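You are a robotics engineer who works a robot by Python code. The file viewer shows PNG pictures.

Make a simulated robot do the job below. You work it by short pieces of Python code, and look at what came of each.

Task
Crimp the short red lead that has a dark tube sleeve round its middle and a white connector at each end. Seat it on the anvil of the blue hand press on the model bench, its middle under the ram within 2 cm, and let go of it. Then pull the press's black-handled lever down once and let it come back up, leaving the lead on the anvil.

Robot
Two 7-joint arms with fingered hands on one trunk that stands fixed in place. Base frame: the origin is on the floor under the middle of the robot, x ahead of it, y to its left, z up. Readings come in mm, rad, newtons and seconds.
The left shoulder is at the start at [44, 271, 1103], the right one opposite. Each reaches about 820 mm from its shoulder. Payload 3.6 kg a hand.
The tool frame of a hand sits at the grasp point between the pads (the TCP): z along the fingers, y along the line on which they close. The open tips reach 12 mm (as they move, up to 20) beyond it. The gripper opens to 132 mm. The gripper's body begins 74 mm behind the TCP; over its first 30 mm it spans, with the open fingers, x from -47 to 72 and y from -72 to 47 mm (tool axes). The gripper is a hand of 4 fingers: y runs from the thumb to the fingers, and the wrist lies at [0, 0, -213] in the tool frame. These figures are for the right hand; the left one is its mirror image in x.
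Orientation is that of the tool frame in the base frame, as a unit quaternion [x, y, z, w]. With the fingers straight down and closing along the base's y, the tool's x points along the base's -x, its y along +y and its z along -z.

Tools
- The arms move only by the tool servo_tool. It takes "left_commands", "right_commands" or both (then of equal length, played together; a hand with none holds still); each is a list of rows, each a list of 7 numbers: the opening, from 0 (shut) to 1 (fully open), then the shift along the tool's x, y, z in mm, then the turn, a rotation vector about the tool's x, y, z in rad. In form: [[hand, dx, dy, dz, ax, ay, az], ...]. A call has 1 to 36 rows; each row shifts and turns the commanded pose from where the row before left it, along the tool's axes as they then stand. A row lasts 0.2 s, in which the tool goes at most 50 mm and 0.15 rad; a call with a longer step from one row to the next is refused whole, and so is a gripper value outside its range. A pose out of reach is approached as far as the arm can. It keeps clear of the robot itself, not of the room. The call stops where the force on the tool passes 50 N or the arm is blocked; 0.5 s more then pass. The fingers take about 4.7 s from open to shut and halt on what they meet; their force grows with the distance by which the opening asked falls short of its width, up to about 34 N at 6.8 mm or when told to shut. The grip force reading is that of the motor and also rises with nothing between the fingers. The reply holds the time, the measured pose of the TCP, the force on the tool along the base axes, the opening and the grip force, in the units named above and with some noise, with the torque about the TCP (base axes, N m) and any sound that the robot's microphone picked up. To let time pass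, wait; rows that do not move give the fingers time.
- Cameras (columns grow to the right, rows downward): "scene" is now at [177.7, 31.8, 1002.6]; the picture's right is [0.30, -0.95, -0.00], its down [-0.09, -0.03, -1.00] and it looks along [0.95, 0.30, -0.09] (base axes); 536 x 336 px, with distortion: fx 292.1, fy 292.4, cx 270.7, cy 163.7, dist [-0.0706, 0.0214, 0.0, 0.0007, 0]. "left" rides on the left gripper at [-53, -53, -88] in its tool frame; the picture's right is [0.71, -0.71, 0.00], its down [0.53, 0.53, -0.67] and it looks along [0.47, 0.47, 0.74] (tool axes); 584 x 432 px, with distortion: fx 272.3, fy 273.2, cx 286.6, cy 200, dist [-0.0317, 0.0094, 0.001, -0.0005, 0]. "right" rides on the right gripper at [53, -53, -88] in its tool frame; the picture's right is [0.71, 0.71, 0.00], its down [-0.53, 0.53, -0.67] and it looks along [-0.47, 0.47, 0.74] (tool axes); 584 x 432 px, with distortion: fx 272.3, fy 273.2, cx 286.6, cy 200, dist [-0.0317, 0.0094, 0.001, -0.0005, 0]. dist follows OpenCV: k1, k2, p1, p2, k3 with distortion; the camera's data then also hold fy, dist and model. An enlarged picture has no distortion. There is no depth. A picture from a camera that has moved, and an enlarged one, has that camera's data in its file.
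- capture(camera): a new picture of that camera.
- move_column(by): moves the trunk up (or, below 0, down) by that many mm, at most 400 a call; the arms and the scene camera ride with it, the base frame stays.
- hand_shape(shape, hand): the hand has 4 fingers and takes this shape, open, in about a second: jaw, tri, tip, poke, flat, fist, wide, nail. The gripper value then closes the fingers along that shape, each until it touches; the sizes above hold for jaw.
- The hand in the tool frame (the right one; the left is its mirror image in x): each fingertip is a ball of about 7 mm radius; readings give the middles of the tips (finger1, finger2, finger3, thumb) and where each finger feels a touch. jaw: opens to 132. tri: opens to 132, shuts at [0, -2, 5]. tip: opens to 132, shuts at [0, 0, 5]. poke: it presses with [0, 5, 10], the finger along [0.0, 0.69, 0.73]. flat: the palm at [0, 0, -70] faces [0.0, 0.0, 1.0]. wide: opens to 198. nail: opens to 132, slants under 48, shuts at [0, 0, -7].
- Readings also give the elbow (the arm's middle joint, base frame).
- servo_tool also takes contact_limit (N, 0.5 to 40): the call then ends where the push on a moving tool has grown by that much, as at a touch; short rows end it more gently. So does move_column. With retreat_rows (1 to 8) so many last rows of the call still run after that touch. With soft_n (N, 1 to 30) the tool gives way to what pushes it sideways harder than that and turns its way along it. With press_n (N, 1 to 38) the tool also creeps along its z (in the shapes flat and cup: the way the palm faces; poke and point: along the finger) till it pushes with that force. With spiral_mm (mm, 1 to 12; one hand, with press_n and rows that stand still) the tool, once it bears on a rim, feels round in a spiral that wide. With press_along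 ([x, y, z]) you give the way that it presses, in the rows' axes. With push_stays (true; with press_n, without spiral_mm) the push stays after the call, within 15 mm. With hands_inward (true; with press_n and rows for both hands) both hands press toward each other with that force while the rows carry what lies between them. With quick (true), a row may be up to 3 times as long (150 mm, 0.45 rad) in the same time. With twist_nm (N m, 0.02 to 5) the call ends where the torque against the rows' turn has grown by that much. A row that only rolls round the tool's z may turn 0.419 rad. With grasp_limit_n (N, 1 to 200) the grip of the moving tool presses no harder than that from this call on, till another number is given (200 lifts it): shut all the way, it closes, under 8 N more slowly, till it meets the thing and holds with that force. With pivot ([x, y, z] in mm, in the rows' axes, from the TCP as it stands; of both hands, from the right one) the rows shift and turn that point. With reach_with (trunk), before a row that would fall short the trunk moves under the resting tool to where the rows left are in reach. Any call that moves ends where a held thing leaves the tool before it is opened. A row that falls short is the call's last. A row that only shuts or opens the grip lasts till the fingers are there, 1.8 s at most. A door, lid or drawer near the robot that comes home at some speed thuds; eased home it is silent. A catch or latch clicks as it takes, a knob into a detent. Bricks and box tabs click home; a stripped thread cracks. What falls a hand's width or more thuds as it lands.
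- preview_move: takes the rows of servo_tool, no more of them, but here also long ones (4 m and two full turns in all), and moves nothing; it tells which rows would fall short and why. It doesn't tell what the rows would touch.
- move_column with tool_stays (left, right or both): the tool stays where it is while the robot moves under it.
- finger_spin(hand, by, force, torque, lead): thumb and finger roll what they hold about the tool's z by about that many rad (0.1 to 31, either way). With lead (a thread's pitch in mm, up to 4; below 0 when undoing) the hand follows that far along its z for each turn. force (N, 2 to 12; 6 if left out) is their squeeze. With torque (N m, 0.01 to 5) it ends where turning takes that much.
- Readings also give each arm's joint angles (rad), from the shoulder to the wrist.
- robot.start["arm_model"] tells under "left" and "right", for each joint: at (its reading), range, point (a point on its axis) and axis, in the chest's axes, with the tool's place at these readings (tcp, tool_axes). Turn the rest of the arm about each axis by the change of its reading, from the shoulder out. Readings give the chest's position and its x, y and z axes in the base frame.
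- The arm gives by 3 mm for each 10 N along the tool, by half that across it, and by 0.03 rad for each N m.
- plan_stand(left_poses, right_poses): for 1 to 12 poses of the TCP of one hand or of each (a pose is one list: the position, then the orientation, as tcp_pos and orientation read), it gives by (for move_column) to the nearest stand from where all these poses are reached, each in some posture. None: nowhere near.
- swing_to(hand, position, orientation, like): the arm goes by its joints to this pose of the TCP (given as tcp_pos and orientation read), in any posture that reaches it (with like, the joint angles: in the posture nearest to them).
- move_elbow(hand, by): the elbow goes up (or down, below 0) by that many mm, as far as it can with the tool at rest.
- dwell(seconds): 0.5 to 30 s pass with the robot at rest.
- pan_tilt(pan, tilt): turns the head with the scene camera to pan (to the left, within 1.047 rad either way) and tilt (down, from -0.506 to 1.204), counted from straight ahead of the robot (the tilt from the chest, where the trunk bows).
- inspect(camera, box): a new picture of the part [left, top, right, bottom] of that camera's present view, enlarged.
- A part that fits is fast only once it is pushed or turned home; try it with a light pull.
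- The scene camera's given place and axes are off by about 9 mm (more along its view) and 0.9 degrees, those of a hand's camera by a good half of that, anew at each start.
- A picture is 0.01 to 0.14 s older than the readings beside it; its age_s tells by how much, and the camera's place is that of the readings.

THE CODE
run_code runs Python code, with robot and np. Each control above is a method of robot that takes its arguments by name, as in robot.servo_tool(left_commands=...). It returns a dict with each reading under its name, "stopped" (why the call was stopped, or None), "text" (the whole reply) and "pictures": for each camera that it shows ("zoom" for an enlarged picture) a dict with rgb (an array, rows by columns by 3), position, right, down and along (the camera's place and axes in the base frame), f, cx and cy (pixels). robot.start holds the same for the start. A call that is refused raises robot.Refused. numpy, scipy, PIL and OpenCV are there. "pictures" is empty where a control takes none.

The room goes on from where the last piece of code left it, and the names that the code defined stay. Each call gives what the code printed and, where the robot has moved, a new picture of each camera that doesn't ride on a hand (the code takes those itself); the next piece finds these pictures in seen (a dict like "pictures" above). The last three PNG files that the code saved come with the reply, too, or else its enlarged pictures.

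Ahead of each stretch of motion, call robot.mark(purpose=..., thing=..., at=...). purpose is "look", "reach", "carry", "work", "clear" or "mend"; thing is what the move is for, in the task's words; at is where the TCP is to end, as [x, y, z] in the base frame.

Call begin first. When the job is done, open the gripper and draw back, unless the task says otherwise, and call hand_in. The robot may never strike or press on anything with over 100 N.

Request:
begin()

```text
The code runs in /workdir/runs/start0.
t: 0.0
left_tcp_pos: [430.4, 215.7, 1309.6]
left_orientation: [-0.001, 1.0, -0.001, 0.001]
left_wrist_force: [-0.7, -0.2, -1.3]
left_moment: [-0.01, 0.01, -0.01]
left_gripper_width: 131.9
left_grasp_force: 0.2
left_shape: jaw
left_fingertips: [[-73.3, 0.6, 4.7], [0.1, 72.2, 4.4], [73.2, -0.2, 5.4], [0.2, -72.9, 5.1]]
left_joint angles: [2.749, 0.726, -2.375, 0.826, -0.405, 2.012, -1.182]
left_elbow: [193.2, 303.3, 1374.7]
right_tcp_pos: [350.4, -55.8, 1270.7]
right_orientation: [0.0, 1.0, 0.0, 0.0]
right_wrist_force: [-0.2, 0.0, 0.2]
right_moment: [0.0, 0.06, 0.02]
right_gripper_width: 131.9
right_grasp_force: 0.0
right_shape: jaw
right_fingertips: [[72.1, -0.9, 5.4], [-0.3, 71.9, 4.1], [-72.5, 0.8, 4.6], [0.4, -72.6, 5.0]]
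right_joint angles: [2.477, 0.679, -1.351, 1.157, 2.375, -2.011, -0.344]
right_elbow: [246.0, -284.6, 1340.9]
trunk travel left (down, up): [-344.0, 332.0]
chest position: [14.6, -0.3, 1067.0]
chest axes: [[0.9978, 0.0, -0.0669], [0.0, 1.0, 0.0], [0.0669, 0.0, 0.9978]]
head pan, tilt: [0.309, 0.091]
at 0 s; pictures: scene
```

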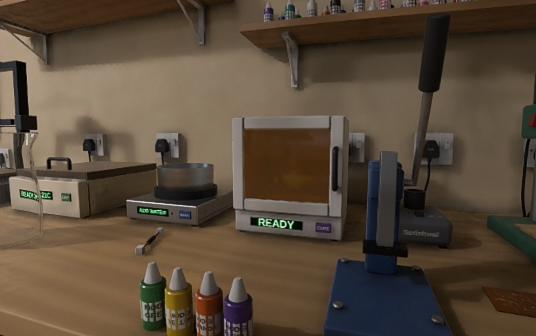

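```python
from PIL import Image
import json
print({k:v for k,v in robot.start.items() if k not in('pictures','text')})
def save(p,name,scale=1):
    im=Image.fromarray(p['rgb'])
    if scale!=1: im=im.resize((int(im.width*scale),int(im.height*scale)),Image.LANCZOS)
    im.save(name)
def meta(p): return {k:(np.round(v,4).tolist() if k!='model' else v) for k,v in p.items() if k!='rgb'}
P={}
for c in ['scene','left','right']:
    r=robot.capture(camera=c)
    p=r['pictures'][c]; P[c+'0']=p
    print(c,meta(p)); save(p,c+'0.png',2)
```

```text
{'stopped': None, 't': 0.0, 'left_tcp_pos': [430.4, 215.7, 1309.6], 'left_orientation': [-0.001, 1.0, -0.001, 0.001], 'left_wrist_force': [-0.7, -0.2, -1.3], 'left_moment': [-0.01, 0.01, -0.01], 'left_gripper_width': 131.9, 'left_grasp_force': 0.2, 'left_shape': 'jaw', 'left_fingertips': [[-73.3, 0.6, 4.7], [0.1, 72.2, 4.4], [73.2, -0.2, 5.4], [0.2, -72.9, 5.1]], 'left_joint angles': [2.749, 0.726, -2.375, 0.826, -0.405, 2.012, -1.182], 'left_elbow': [193.2, 303.3, 1374.7], 'right_tcp_pos': [350.4, -55.8, 1270.7], 'right_orientation': [0.0, 1.0, 0.0, 0.0], 'right_wrist_force': [-0.2, 0.0, 0.2], 'right_moment': [0.0, 0.06, 0.02], 'right_gripper_width': 131.9, 'right_grasp_force': 0.0, 'right_shape': 'jaw', 'right_fingertips': [[72.1, -0.9, 5.4], [-0.3, 71.9, 4.1], [-72.5, 0.8, 4.6], [0.4, -72.6, 5.0]], 'right_joint angles': [2.477, 0.679, -1.351, 1.157, 2.375, -2.011, -0.344], 'right_elbow': [246.0, -284.6, 1340.9], 'trunk travel left (down, up)': [-344.0, 332.0], 'chest position': [14.6, -0.3, 1067.0], 'chest axes': [[0.9978, 0.0, -0.0669], [0.0, 1.0, 0.0], [0.0669, 0.0, 0.9978]], 'head pan, tilt': [0.309, 0.091], 'arm_model': {'left': {'at': [2.74959, 0.72676, -2.37522, 0.82606, -0.40579, 2.01184, -1.18089], 'range': [[-1.15192, 2.96706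], [-0.40143, 2.56563], [-2.56563, 2.56563], [0.03491, 2.51327], [-2.86234, 2.86234], [-2.00713, 2.00713], [-3.00197, 3.00197]], 'point': [[19.0, 214.6, 1.5], [26.7, 271.2, 38.4], [59.2, 284.9, 125.1], [157.5, 299.5, 321.7], [223.9, 283.0, 390.1], [381.6, 216.0, 484.9], [385.4, 216.0, 430.0]], 'axis': [[0.0002, -0.9553, -0.2955], [-0.9245, -0.1129, 0.3642], [-0.347, -0.1469, -0.9263], [0.5273, 0.7862, -0.3222], [-0.8055, 0.3418, -0.4841], [0.3778, 0.9256, 0.0251], [-0.0691, 0.0012, 0.9976]], 'slides': [False, False, False, False, False, False, False], 'tcp': [396.4, 215.8, 272.5], 'tool_axes': [[-0.9976, -0.0016, -0.0691], [-0.0015, 1.0, -0.0013], [0.0691, -0.0012, -0.9976]]}, 'right': {'at': [2.47697, 0.67858, -1.35036, 1.15733, 2.37574, -2.01132, -0.34435], 'range': [[-1.15192, 2.96706], [-0.40143, 2.56563], [-2.56563, 2.56563], [0.03491, 2.51327], [-2.86234, 2.86234], [-2.00713, 2.00713], [-3.00197, 3.00197]], 'point': [[19.0, -214.6, 1.5], [31.4, -272.0, 35.8], [85.0, -284.8, 111.5], [211.4, -285.9, 291.9], [251.6, -222.7, 353.0], [305.6, -55.9, 440.3], [309.3, -55.9, 385.5]], 'axis': [[-0.0002, -0.9553, 0.2955], [0.7877, -0.1822, -0.5885], [0.5724, -0.137, 0.8085], [-0.8185, -0.0352, 0.5735], [0.2759, 0.8515, 0.4459], [0.9393, -0.3373, 0.0629], [0.0669, 0.0, -0.9978]], 'slides': [False, False, False, False, False, False, False], 'tcp': [319.8, -55.9, 227.9], 'tool_axes': [[-0.9978, -0.0003, -0.0669], [-0.0003, 1.0, 0.0], [0.0669, 0.0, -0.9978]]}}}
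scene {'position': [177.7, 31.8, 1002.6], 'right': [0.3037, -0.9528, -0.0002], 'down': [-0.0864, -0.0273, -0.9959], 'along': [0.9488, 0.3025, -0.0906], 'f': 292.1, 'cx': 270.7, 'cy': 163.7, 'fy': 292.4, 'dist': [-0.0706, 0.0214, 0.0, 0.0007, 0.0], 'model': 'radial', 'age_s': 0.079}
left {'position': [483.2, 163.5, 1398.8], 'right': [-0.7069, -0.7073, -0.0004], 'down': [-0.5274, 0.5266, 0.6667], 'along': [-0.4713, 0.4716, -0.7453], 'f': 272.3, 'cx': 286.6, 'cy': 200.0, 'fy': 273.2, 'dist': [-0.0317, 0.0094, 0.001, -0.0005, 0.0], 'model': 'radial', 'age_s': 0.066}
right {'position': [296.6, -108.7, 1359.0], 'right': [-0.7074, 0.7068, -0.0002], 'down': [0.5259, 0.5266, 0.6678], 'along': [0.4722, 0.4723, -0.7443], 'f': 272.3, 'cx': 286.6, 'cy': 200.0, 'fy': 273.2, 'dist': [-0.0317, 0.0094, 0.001, -0.0005, 0.0], 'model': 'radial', 'age_s': 0.077}
at 0 s; pictures: scene0.png, left0.png, right0.png
```

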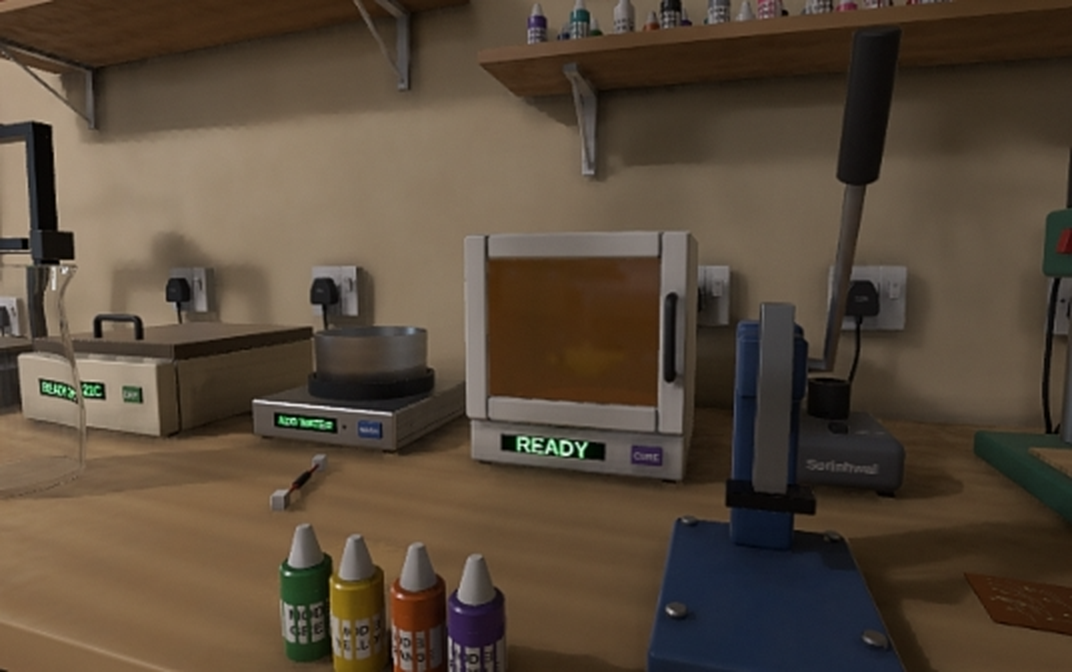

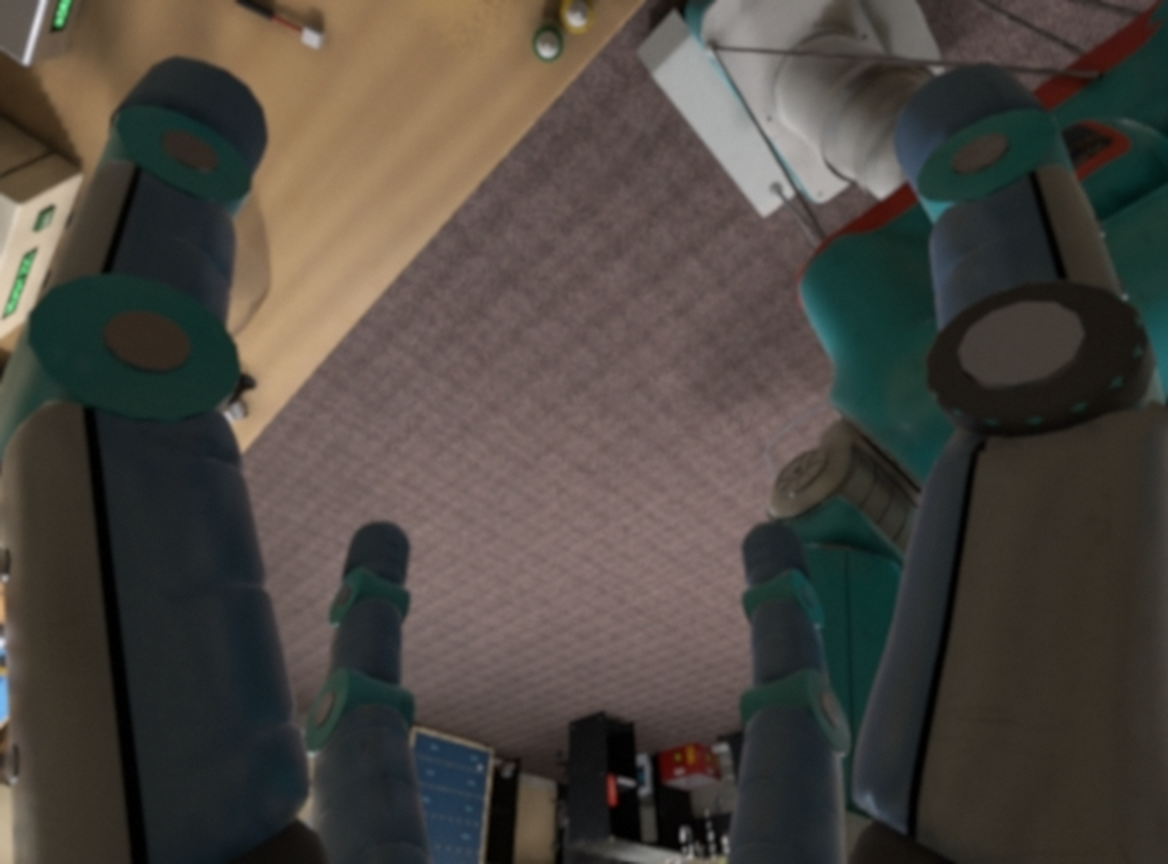

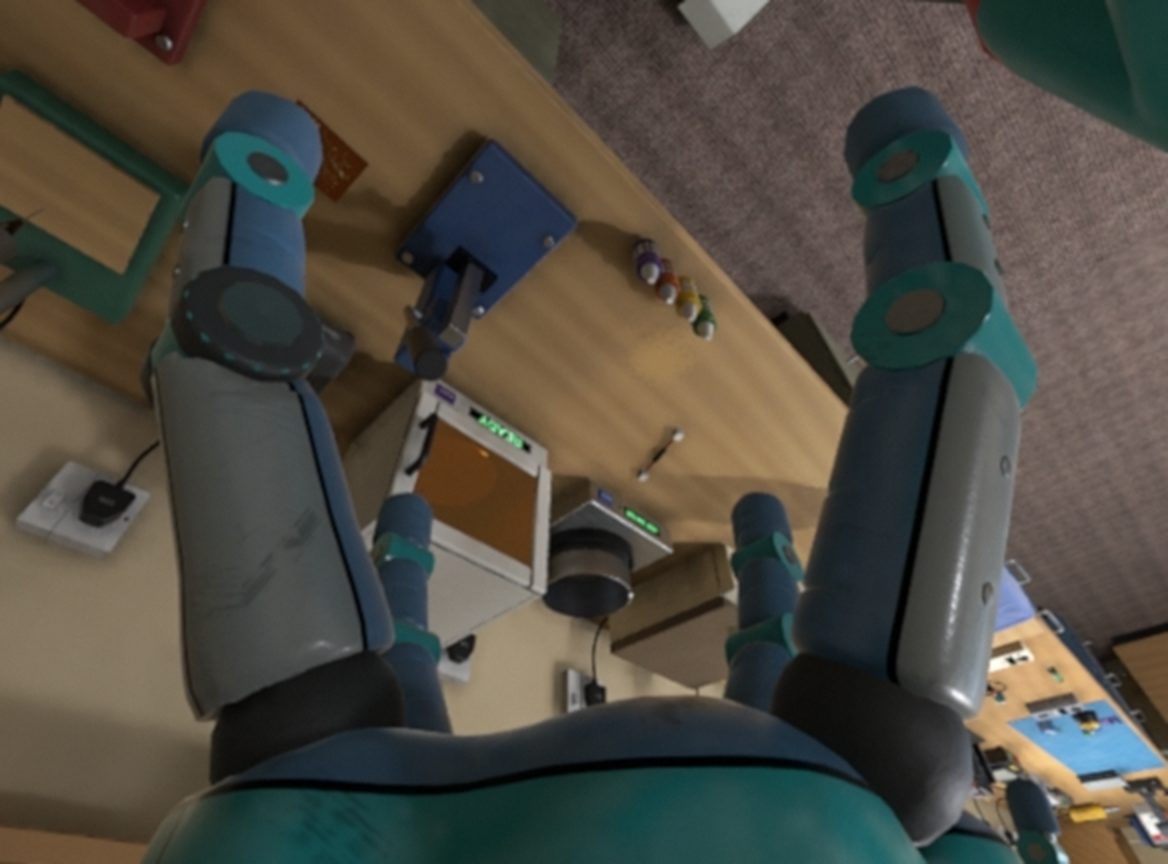

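```python
def insp(cam,box,name):
    r=robot.inspect(camera=cam,box=box)
    p=r['pictures']['zoom']; P[name]=p; save(p,name+'.png'); print(name,p['rgb'].shape,meta(p)); return p
insp('scene',[320,130,460,336],'s_press')
insp('scene',[115,210,185,270],'s_lead')
insp('right',[185,60,305,200],'r_press')
```

```text
s_press (332, 536, 3) {'position': [177.7, 31.8, 1002.6], 'right': [0.3037, -0.9528, -0.0002], 'down': [-0.0864, -0.0273, -0.9959], 'along': [0.9488, 0.3025, -0.0906], 'f': 451.9, 'cx': 77.1, 'cy': 53.4, 'age_s': 0.079}
s_lead (332, 536, 3) {'position': [177.7, 31.8, 1002.6], 'right': [0.3037, -0.9528, -0.0002], 'down': [-0.0864, -0.0273, -0.9959], 'along': [0.9488, 0.3025, -0.0906], 'f': 1546.7, 'cx': 921.0, 'cy': -246.9, 'age_s': 0.079}
r_press (436, 584, 3) {'position': [296.6, -108.7, 1359.0], 'right': [-0.7074, 0.7068, -0.0002], 'down': [0.5259, 0.5266, 0.6678], 'along': [0.4722, 0.4723, -0.7443], 'f': 840.5, 'cx': 421.8, 'cy': 436.3, 'age_s': 0.077}
at 0 s; pictures: s_press.png, s_lead.png, r_press.png
```

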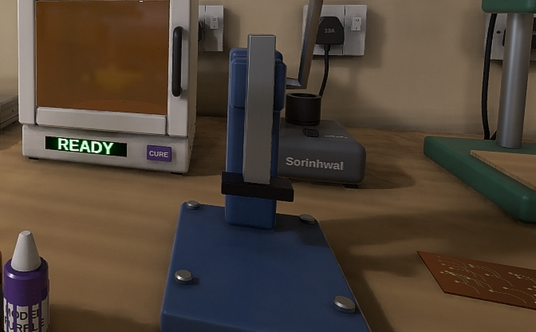

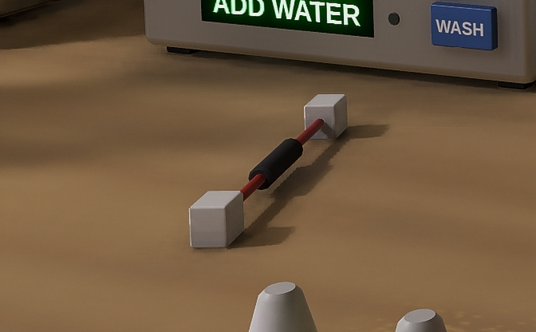

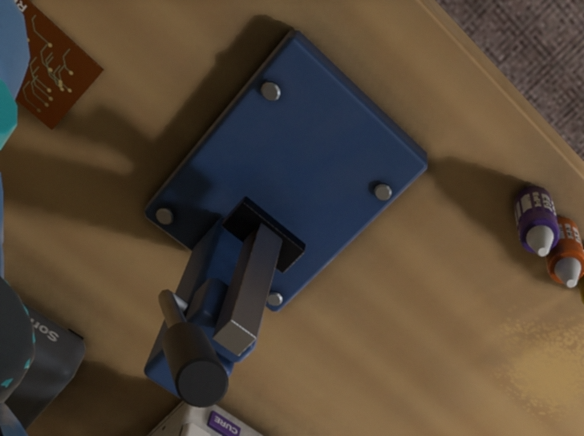

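```python
insp('scene',[340,215,440,290],'s_ram')
insp('scene',[350,135,450,215],'s_head')
insp('scene',[380,5,480,115],'s_handle')
```

```text
s_ram (332, 536, 3) {'position': [177.7, 31.8, 1002.6], 'right': [0.3037, -0.9528, -0.0002], 'down': [-0.0864, -0.0273, -0.9959], 'along': [0.9488, 0.3025, -0.0906], 'f': 1229.8, 'cx': -246.7, 'cy': -217.1, 'age_s': 0.079}
s_head (332, 536, 3) {'position': [177.7, 31.8, 1002.6], 'right': [0.3037, -0.9528, -0.0002], 'down': [-0.0864, -0.0273, -0.9959], 'along': [0.9488, 0.3025, -0.0906], 'f': 1182.1, 'cx': -265.5, 'cy': 118.8, 'age_s': 0.079}
s_handle (332, 536, 3) {'position': [177.7, 31.8, 1002.6], 'right': [0.3037, -0.9528, -0.0002], 'down': [-0.0864, -0.0273, -0.9959], 'along': [0.9488, 0.3025, -0.0906], 'f': 830.1, 'cx': -200.1, 'cy': 471.4, 'age_s': 0.079}
at 0 s; pictures: s_ram.png, s_head.png, s_handle.png
```

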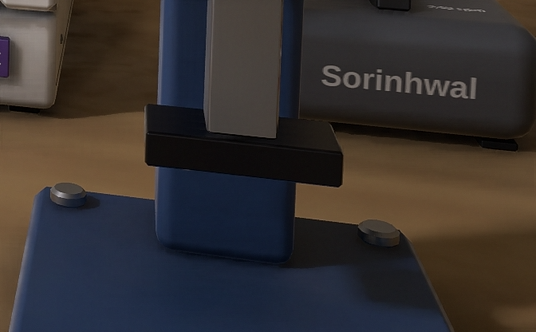

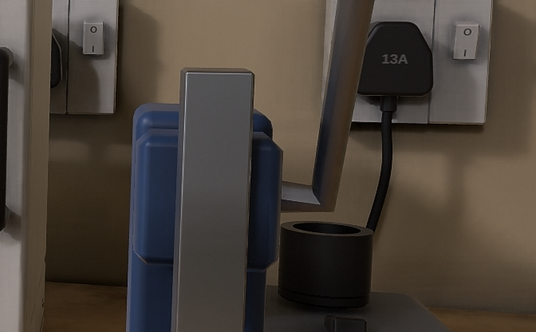

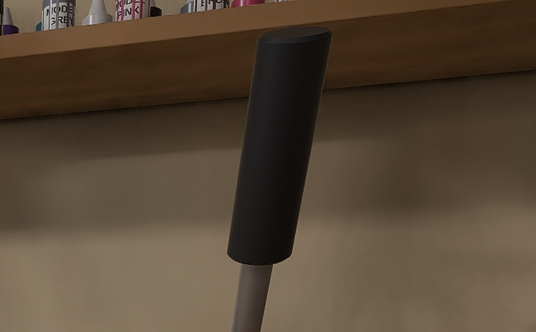

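```python
insp('right',[190,115,260,195],'r_head')
insp('right',[305,200,355,250],'r_lead')
insp('left',[100,0,180,50],'l_lead')
```

```text
r_head (436, 584, 3) {'position': [296.6, -108.7, 1359.0], 'right': [-0.7074, 0.7068, -0.0002], 'down': [0.5259, 0.5266, 0.6678], 'along': [0.4722, 0.4723, -0.7443], 'f': 1478.1, 'cx': 628.1, 'cy': 463.5, 'age_s': 0.077}
r_lead (436, 584, 3) {'position': [296.6, -108.7, 1359.0], 'right': [-0.7074, 0.7068, -0.0002], 'down': [0.5259, 0.5266, 0.6678], 'along': [0.4722, 0.4723, -0.7443], 'f': 2376.9, 'cx': -87.8, 'cy': -0.1, 'age_s': 0.077}
l_lead (436, 584, 3) {'position': [483.2, 163.5, 1398.8], 'right': [-0.7069, -0.7073, -0.0004], 'down': [-0.5274, 0.5266, 0.6667], 'along': [-0.4713, 0.4716, -0.7453], 'f': 1915.2, 'cx': 1343.4, 'cy': 1470.5, 'age_s': 0.066}
at 0 s; pictures: r_head.png, r_lead.png, l_lead.png
```

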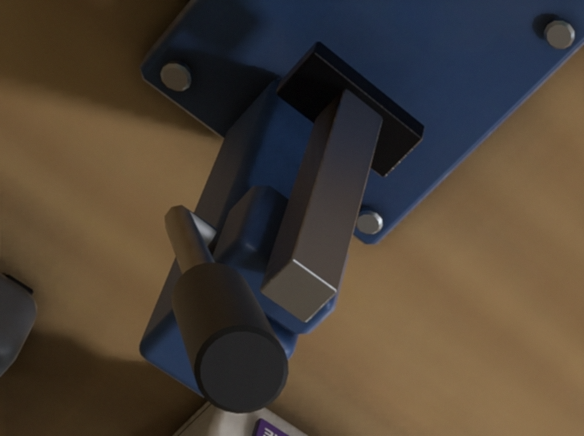

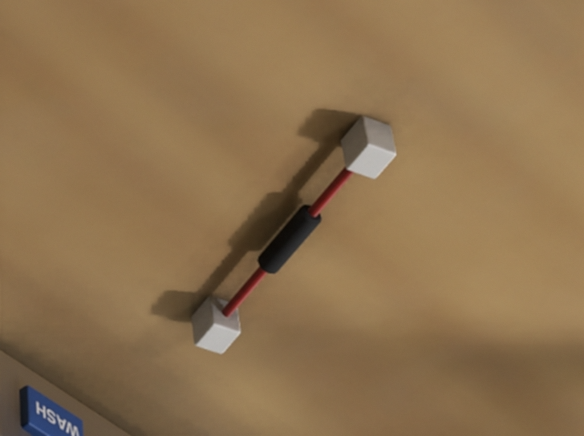

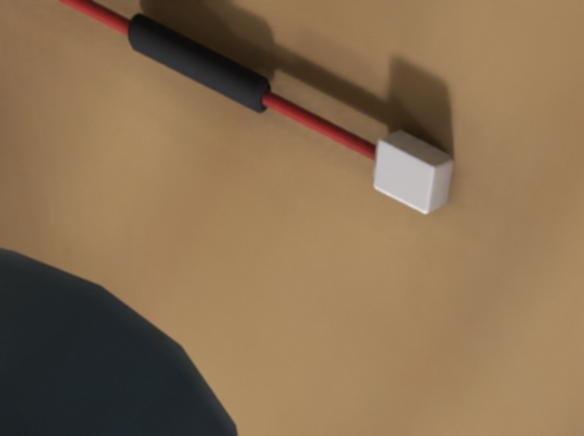

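```python
import cv2
from scipy.spatial.transform import Rotation as Rot
np.set_printoptions(precision=1,suppress=True)
def ray(p,uv):
    if isinstance(p,str): p=P[p]
    u,v=uv
    if 'dist' in p:
        K=np.array([[p['f'],0,p['cx']],[0,p.get('fy',p['f']),p['cy']],[0,0,1.]])
        x,y=cv2.undistortPoints(np.array([[[u,v]]],float),K,np.array(p['dist'],float))[0,0]
    else:
        x,y=(u-p['cx'])/p['f'],(v-p['cy'])/p['f']
    d=np.array(p['along'])+x*np.array(p['right'])+y*np.array(p['down'])
    return np.array(p['position'],float),d/np.linalg.norm(d)
def tri(*obs):
    A=np.zeros((3,3));b=np.zeros(3);rs=[ray(*o) for o in obs]
    for o,d in rs:
        M=np.eye(3)-np.outer(d,d);A+=M;b+=M@o
    X=np.linalg.solve(A,b)
    return X,np.array([np.linalg.norm(np.cross(X-o,d)) for o,d in rs])
def onz(p,uv,z):
    o,d=ray(p,uv);return o+d*(z-o[2])/d[2]
def proj(p,X):
    if isinstance(p,str): p=P[p]
    d=np.array(X,float)-np.array(p['position']);z=d@np.array(p['along'])
    x=d@np.array(p['right'])/z;y=d@np.array(p['down'])/z
    if 'dist' in p:
        k1,k2,p1,p2,k3=p['dist'];r2=x*x+y*y;s=1+k1*r2+k2*r2*r2+k3*r2**3
        x,y=x*s+2*p1*x*y+p2*(r2+2*x*x),y*s+p1*(r2+2*y*y)+2*p2*x*y
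    return np.array([p['cx']+p['f']*x,p['cy']+p.get('fy',p['f'])*y])
pts={
'nearconn':[('s_lead',(216,218)),('r_lead',(369,147)),('l_lead',(413,171))],
'sleeve':[('s_lead',(276,163)),('r_lead',(290,239)),('l_lead',(199,62))],
'farconn':[('s_lead',(325,116)),('r_lead',(216,325))],
'boltBL':[('s_ram',(67,189)),('r_head',(370,222))],
'boltBR':[('s_ram',(379,227)),('r_head',(175,77))],
'boltFL':[('s_press',(183,273)),('r_press',(383,192))],
'boltFR':[('s_press',(344,300)),('r_press',(271,91))],
'ramtopFL':[('s_head',(185,72)),('r_head',(337,291))],
'ramtopFR':[('s_head',(253,73)),('r_head',(294,260))],
'footTopFL':[('s_ram',(145,134)),('r_head',(424,134))],
'footTopFR':[('s_ram',(342,152)),('r_head',(316,51))],
'handletop':[('s_handle',(294,35)),('r_head',(241,369))],
'pivot':[('s_head',(322,200)),('r_head',(178,218))],
}
for k,o in pts.items(): print(k,*tri(*o))
print(tri(*pts['nearconn'][1:]),tri(*pts['sleeve'][1:]))
```

```text
nearconn [591.6 402.2 798.2] [10.5  0.8 11.2]
sleeve [640.4 419.2 798.2] [10.4  1.9 11.9]
farconn [685.2 441.3 798.7] [4.6 4.6]
boltBL [619.4  56.  817.7] [2. 2.]
boltBR [618.9 -43.3 819. ] [4.1 4.1]
boltFL [500.5  55.6 813.8] [2.2 2.2]
boltFR [498.  -44.7 817.1] [5.1 5.1]
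ramtopFL [546.   12.9 985.5] [1.7 1.7]
ramtopFR [545.4  -4.4 985.9] [2.7 2.7]
footTopFL [544.5  30.5 868.6] [2. 2.]
footTopFR [544.3 -20.  870.4] [3.9 3.9]
handletop [ 487.6  -32.6 1117.3] [1.7 1.7]
pivot [586.3 -29.7 944.3] [3.3 3.3]
(array([592.7, 394.2, 803.6]), array([5.7, 5.7])) (array([641.1, 411.5, 802.9]), array([6.6, 6.6]))
at 0 s; pictures: none, as the robot has not moved
```

```python
R0=robot.start
def pose(r,h): return np.array(r[h+'_tcp_pos'],float),Rot.from_quat(r[h+'_orientation']).as_matrix()
t,R=pose(R0,'right')
def toolray(p,uv,t,R):
    o,d=ray(p,uv);return R.T@(o-t),R.T@d
for nm,uv,ax,w in [('thumb dist',(132.3,83.3),0,8),('thumb mid',(125,157.5),0,10),('f1 dist',(449.5,82),1,-8),('f1 mid',(457.5,155),1,-10),('thumb tip',(130,66),0,0),('f1tip',(451,65),1,0)]:
    o,d=toolray('right0',uv,t,R); print(nm,o+d*(w-o[ax])/d[ax])
print('bottles')
for a,b in [((152,262),(354,167)),((178,268),(345,158)),((208.5,272),(335,149)),((238,278),(326,139))]:
    print(*tri(('scene0',a),('right0',b)))
print('base corners',[onz('r_press',uv,815) for uv in [(296,33),(428,164),(277,311),(145,213)]])
print('column foot',[onz('s_ram',uv,815) for uv in [(157,250),(292,263)]],onz('r_head',(226,135),815))
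print('cure',[onz('scene0',uv,793) for uv in [(236,232),(341,242)]])
print('wash',[onz('scene0',uv,793) for uv in [(127,219),(198,227)]])
print('jug',[onz('scene0',uv,793) for uv in [(43,235),(0,249)]])
for n,uvs in [('l_lead',[(379,141),(436,167),(427,213),(374,187)]),('r_lead',[(367,143),(397,152),(375,179),(346,169)]),('r_lead',[(214,321),(240,330),(221,354),(195,345)])]:
    Q=np.array([onz(n,uv,807) for uv in uvs]);print(n,Q.mean(0),np.linalg.norm(Q-np.roll(Q,1,0),axis=1))
insp('scene',[0,110,140,270],'s_jug')
insp('right',[340,230,430,350],'r_finger')
insp('scene',[320,250,460,336],'s_base')
```

```text
thumb dist [  8.  -64.3 -15.5]
thumb mid [ 10.  -54.8 -42.6]
f1 dist [ 66.5  -8.  -18.8]
f1 mid [ 57.2 -10.  -44.2]
thumb tip [  0.  -70.5   4.7]
f1tip [72.6  0.   0.8]
bottles
[435.3 249.1 861.4] [5.2 5.2]
[436.5 216.5 859.1] [4.3 4.3]
[438.4 181.5 859.6] [2.8 2.8]
[437.2 148.3 859.3] [1.4 1.4]
base corners [array([463. , -50.5, 815. ]), array([464.6,  65.1, 815. ]), array([629. ,  66.7, 815. ]), array([630.4, -49.9, 815. ])]
column foot [array([584. ,  23.5, 815. ]), array([587.8, -17.3, 815. ])] [630.4  -9.4 815. ]
cure [array([754.3, 296.7, 793. ]), array([760.,  69., 793.])]
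wash [array([756.1, 607. , 793. ]), array([758.9, 396.5, 793. ])]
jug [array([592.2, 684.7, 793. ]), array([507.9, 679.4, 793. ])]
l_lead [597.8 392.7 807. ] [10.9 14.  11.4 13.2]
r_lead [589.7 400.1 807. ] [13.5 11.3 14.  11.4]
r_lead [684.2 433.5 807. ] [14.3 10.9 14.4 11. ]
s_jug (332, 536, 3) {'position': [177.7, 31.8, 1002.6], 'right': [0.3037, -0.9528, -0.0002], 'down': [-0.0864, -0.0273, -0.9959], 'along': [0.9488, 0.3025, -0.0906], 'f': 574.7, 'cx': 583.3, 'cy': 111.0, 'age_s': 0.079}
r_finger (436, 584, 3) {'position': [296.6, -108.7, 1359.0], 'right': [-0.7074, 0.7068, -0.0002], 'down': [0.5259, 0.5266, 0.6678], 'along': [0.4722, 0.4723, -0.7443], 'f': 977.2, 'cx': -65.5, 'cy': -107.6, 'age_s': 0.077}
s_base (332, 536, 3) {'position': [177.7, 31.8, 1002.6], 'right': [0.3037, -0.9528, -0.0002], 'down': [-0.0864, -0.0273, -0.9959], 'along': [0.9488, 0.3025, -0.0906], 'f': 1042.9, 'cx': -173.7, 'cy': -310.5, 'age_s': 0.079}
at 0 s; pictures: s_jug.png, r_finger.png, s_base.png
```

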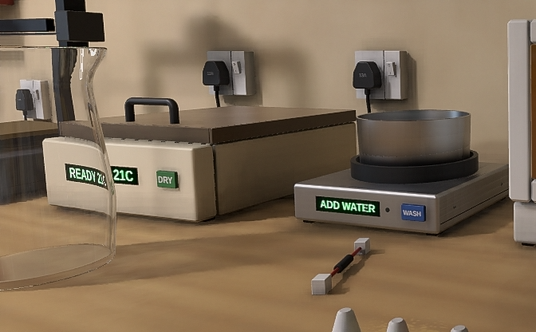

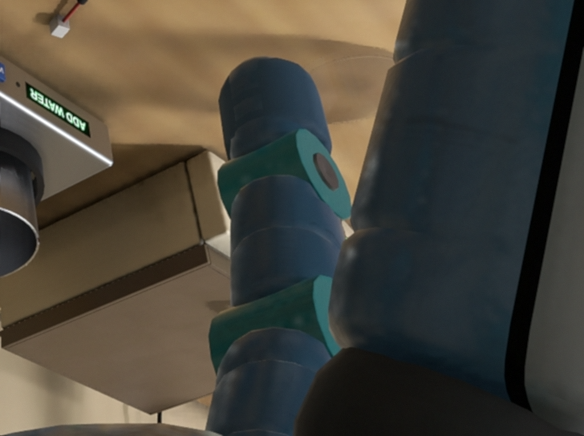

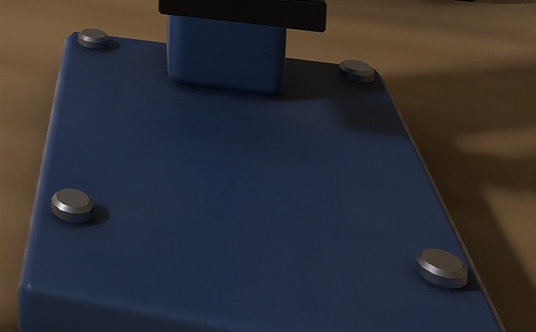

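```python
from scipy.spatial.transform import Slerp
from scipy.interpolate import CubicSpline
Z=np.array([0,0,1.])
def Rgrasp(a,th):
    a=np.radians(a);th=np.radians(th)
    f=np.array([np.cos(a),np.sin(a),0]);l=np.cross(Z,f)
    z=np.sin(th)*f-np.cos(th)*Z;F=np.cos(th)*f+np.sin(th)*Z
    return np.column_stack([(l-F)/2**.5,(l+F)/2**.5,z])
def torows(p0,Ra,poses,g):
    rows=[];p,Rc=p0,Ra
    if np.isscalar(g): g=[g]*len(poses)
    for (q,Rq),gi in zip(poses,g):
        rows.append([float(gi)]+(Rc.T@(q-p)).tolist()+Rot.from_matrix(Rc.T@Rq).as_rotvec().tolist());p,Rc=q,Rq
    return rows
def ease(n,ramp=0.3):
    t=(np.arange(n)+.5)/n
    v=np.minimum(1,np.minimum(t,1-t)/ramp);v=np.sin(v*np.pi/2)
    return np.cumsum(v)/v.sum()
def bez(C,s):
    C=[np.array(c,float) for c in C]
    while len(C)>1: C=[a*(1-s)+b*s for a,b in zip(C[:-1],C[1:])]
    return C[0]
def path(C,Ra,Rb,n,r0=0,r1=1):
    ss=np.linspace(0,1,300);Q=np.array([bez(C,s) for s in ss]);L=np.r_[0,np.cumsum(np.linalg.norm(np.diff(Q,axis=0),axis=1))];L/=L[-1]
    rv=Rot.from_matrix(Rb@Ra.T).as_rotvec();out=[]
    for e in ease(n):
        k=np.clip((e-r0)/(r1-r0),0,1)
        out.append((bez(C,np.interp(e,L,ss)),Rot.from_rotvec(rv*k).as_matrix()@Ra))
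    return out
def mx(rows):
    a=np.array(rows);return round(np.linalg.norm(a[:,1:4],axis=1).max(),1),round(np.linalg.norm(a[:,4:],axis=1).max(),3),len(a)
TH=38
pl,Rl=pose(R0,'left')
Rg=Rgrasp(20,TH);Rp=Rgrasp(-75,TH)
way=[(np.array([568,388,905.]),Rg),(np.array([600,400,815.]),Rg),(np.array([590,380,890.]),Rg),(np.array([540,200,870.]),Rp),(np.array([543,48,838.]),Rp)]
print(robot.preview_move(left_commands=torows(pl,Rl,way,.33))['text'])
pp=path([pl,[500,350,1100],way[0][0]],Rl,Rg,18)
rows=torows(pl,Rl,pp,np.maximum(.33,1-np.arange(1,19)*.042));print(mx(rows))
print(robot.preview_move(left_commands=rows))
```

```text
every row is in reach
left fingertips at the last pose, as now bent (base frame): [[502.0, -7.0, 868.0], [602.0, 19.0, 868.0], [581.0, 98.0, 804.0], [481.0, 71.0, 804.0]]
(np.float64(32.9), np.float64(0.056), 18)
{'stopped': None, 'text': 'every row is in reach\nleft fingertips at the last pose, as now bent (base frame): [[625.0, 355.0, 935.0], [590.0, 452.0, 935.0], [513.0, 424.0, 872.0], [548.0, 327.0, 871.0]]', 'every row is in reach': '', 'left fingertips at the last pose, as now bent (base frame)': [[625.0, 355.0, 935.0], [590.0, 452.0, 935.0], [513.0, 424.0, 872.0], [548.0, 327.0, 871.0]], 'pictures': {}}
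at 0 s; pictures: scene
```

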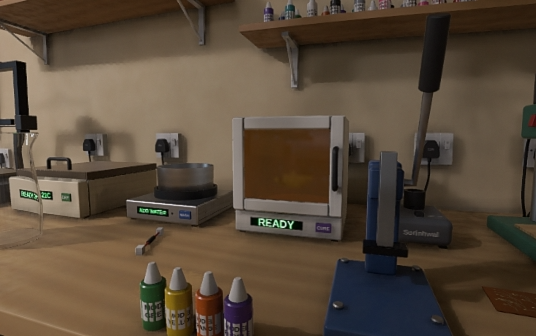

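```python
def show(r,h):
    print('stopped',r['stopped'],{k.replace(h+'_',''):v for k,v in r.items() if k.startswith(h)},{k:v for k,v in r.items() if not k.startswith(('left','right')) and k not in('text','pictures','stopped','chest axes')})
robot.mark(purpose='reach',thing='short red lead',at=[600,400,815])
r=robot.servo_tool(left_commands=rows);show(r,'left')
cmdL=pp[-1]
RD={}
def cap(c,name,s=2):
    r=robot.capture(camera=c);P[name]=r['pictures'][c];RD[name]=r;save(P[name],name+'.png',s);return r
r1=cap('left','left1');cap('scene','scene1');cap('right','right1')
print(r1.keys());print(meta(P['left1']),meta(P['scene1']))
RD['m1']=r
```

```text
stopped None {'tcp_pos': [567.9, 388.4, 906.6], 'orientation': [0.204, 0.923, 0.175, 0.274], 'wrist_force': [0.5, -0.1, -1.3], 'moment': [-0.01, 0.02, 0.0], 'gripper_width': 43.2, 'grasp_force': 0.0, 'shape': 'jaw', 'fingertips': [[-27.8, 0.3, 4.8], [-0.2, 27.9, 5.1], [28.3, -0.2, 5.1], [0.1, -28.2, 4.6]], 'joint angles': [2.007, 1.304, -2.168, 1.902, -2.035, 0.869, -0.78], 'elbow': [238.9, 493.9, 1220.0], "left joints allow a turn about the tool's z of": [2.269, -4.014]} {'t': 4.1, 'trunk travel left (down, up)': [-344.0, 332.0], 'chest position': [14.8, -0.3, 1067.0], 'head pan, tilt': [0.309, 0.091]}
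dict_keys(['stopped', 'text', 'taken', 'pictures'])
{'position': [542.3, 298.6, 976.9], 'right': [-0.7412, -0.269, -0.6149], 'down': [-0.6406, 0.5567, 0.5288], 'along': [0.2001, 0.786, -0.585], 'f': 272.3, 'cx': 286.6, 'cy': 200.0, 'fy': 273.2, 'dist': [-0.0317, 0.0094, 0.001, -0.0005, 0.0], 'model': 'radial', 'age_s': 0.086} {'position': [177.8, 31.7, 1002.6], 'right': [0.3037, -0.9528, -0.0003], 'down': [-0.0866, -0.0272, -0.9959], 'along': [0.9488, 0.3025, -0.0907], 'f': 292.1, 'cx': 270.7, 'cy': 163.7, 'fy': 292.4, 'dist': [-0.0706, 0.0214, 0.0, 0.0007, 0.0], 'model': 'radial', 'age_s': 0.065}
at 4 s; pictures: scene, left1.png, scene1.png, right1.png
```

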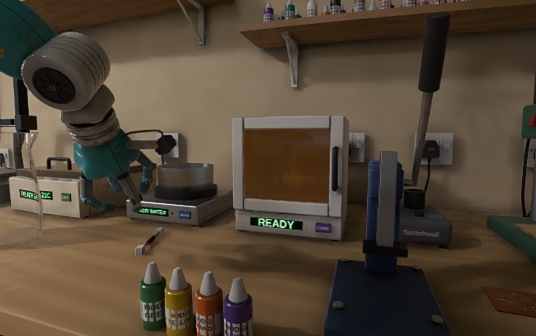

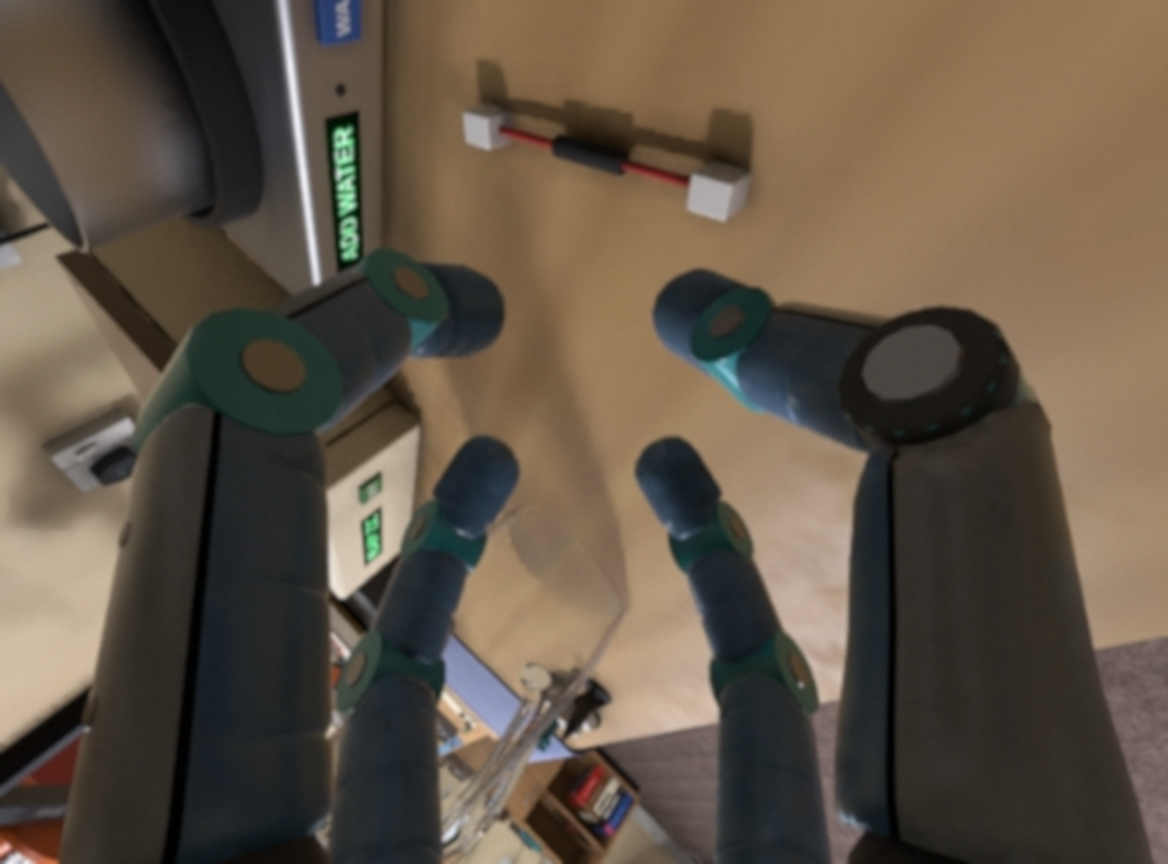

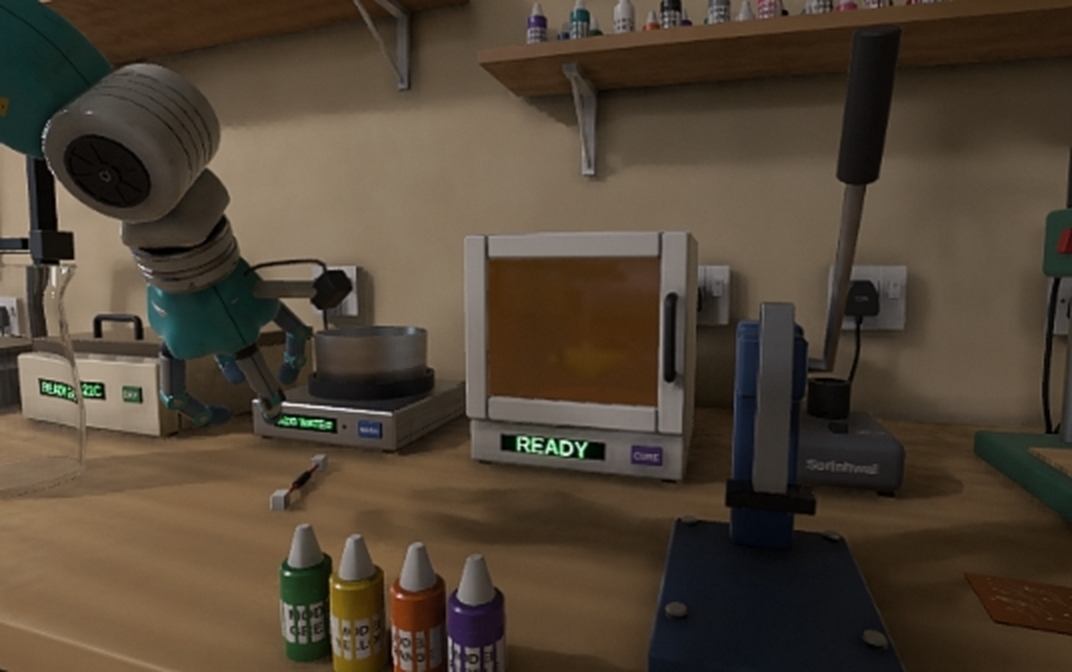

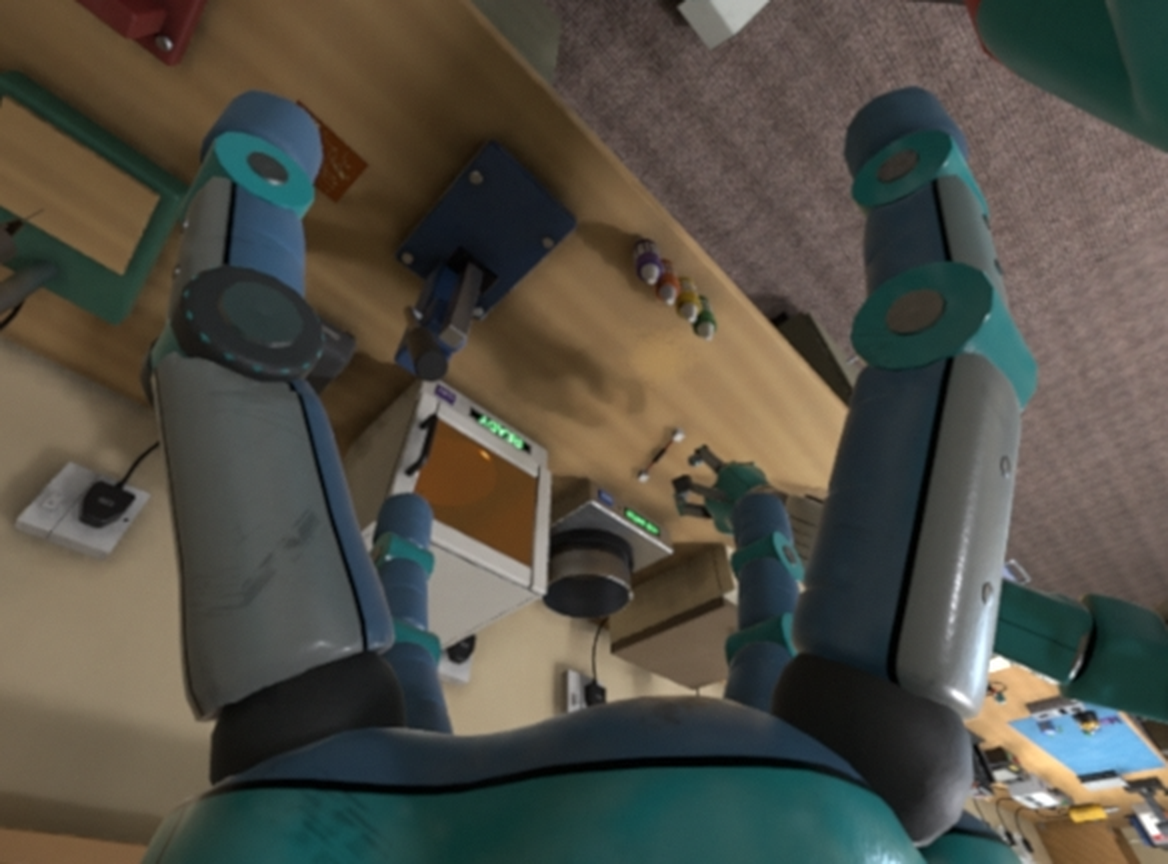

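```python
insp('left',[222,20,386,142],'l1_lead')
insp('scene',[70,150,180,225],'s1_tips')
insp('right',[325,210,385,270],'r1_tips')
```

```text
l1_lead (436, 584, 3) {'position': [542.3, 298.6, 976.9], 'right': [-0.7412, -0.269, -0.6149], 'down': [-0.6406, 0.5567, 0.5288], 'along': [0.2001, 0.786, -0.585], 'f': 952.4, 'cx': 229.3, 'cy': 638.9, 'age_s': 0.086}
s1_tips (332, 536, 3) {'position': [177.8, 31.7, 1002.6], 'right': [0.3037, -0.9528, -0.0003], 'down': [-0.0866, -0.0272, -0.9959], 'along': [0.9488, 0.3025, -0.0907], 'f': 1250.7, 'cx': 908.5, 'cy': 60.4, 'age_s': 0.065}
r1_tips (436, 584, 3) {'position': [296.9, -109.1, 1358.7], 'right': [-0.7074, 0.7068, 0.0005], 'down': [0.5265, 0.5265, 0.6674], 'along': [0.4715, 0.4723, -0.7447], 'f': 1974.4, 'cx': -206.3, 'cy': -72.1, 'age_s': 0.064}
at 4 s; pictures: l1_lead.png, s1_tips.png, r1_tips.png
```

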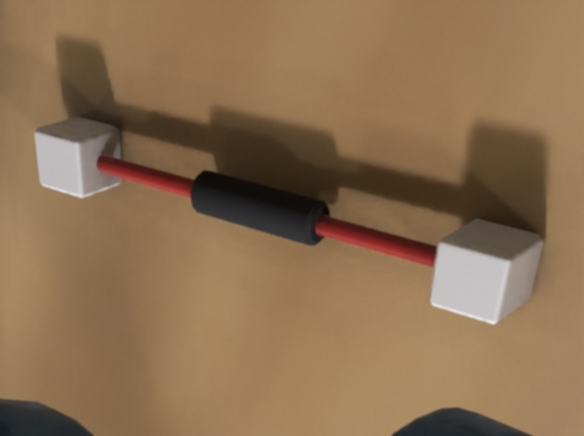

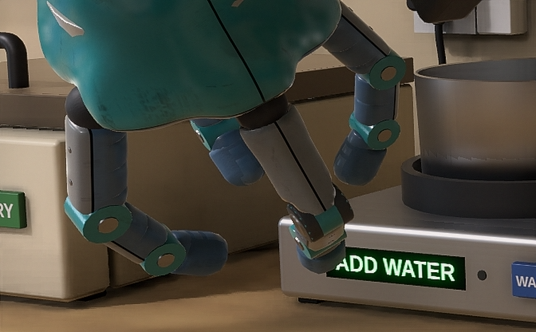

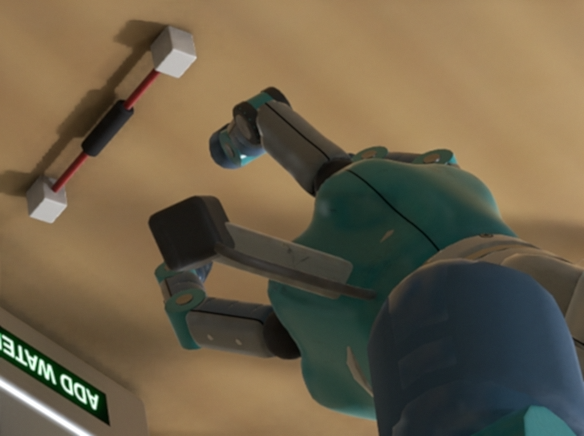

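```python
insp('left',[180,120,400,285],'l1_tips')
insp('left',[130,0,230,140],'l1_wash')
insp('right',[280,235,345,285],'r1_wash')
```

```text
l1_tips (436, 584, 3) {'position': [542.3, 298.6, 976.9], 'right': [-0.7412, -0.269, -0.6149], 'down': [-0.6406, 0.5567, 0.5288], 'along': [0.2001, 0.786, -0.585], 'f': 716.8, 'cx': 282.7, 'cy': 211.8, 'age_s': 0.086}
l1_wash (436, 584, 3) {'position': [542.3, 298.6, 976.9], 'right': [-0.7412, -0.269, -0.6149], 'down': [-0.6406, 0.5567, 0.5288], 'along': [0.2001, 0.786, -0.585], 'f': 825.2, 'cx': 620.3, 'cy': 618.2, 'age_s': 0.086}
r1_wash (436, 584, 3) {'position': [296.9, -109.1, 1358.7], 'right': [-0.7074, 0.7068, 0.0005], 'down': [0.5265, 0.5265, 0.6674], 'along': [0.4715, 0.4723, -0.7447], 'f': 2368.6, 'cx': 65.3, 'cy': -303.5, 'age_s': 0.064}
at 4 s; pictures: l1_tips.png, l1_wash.png, r1_wash.png
```

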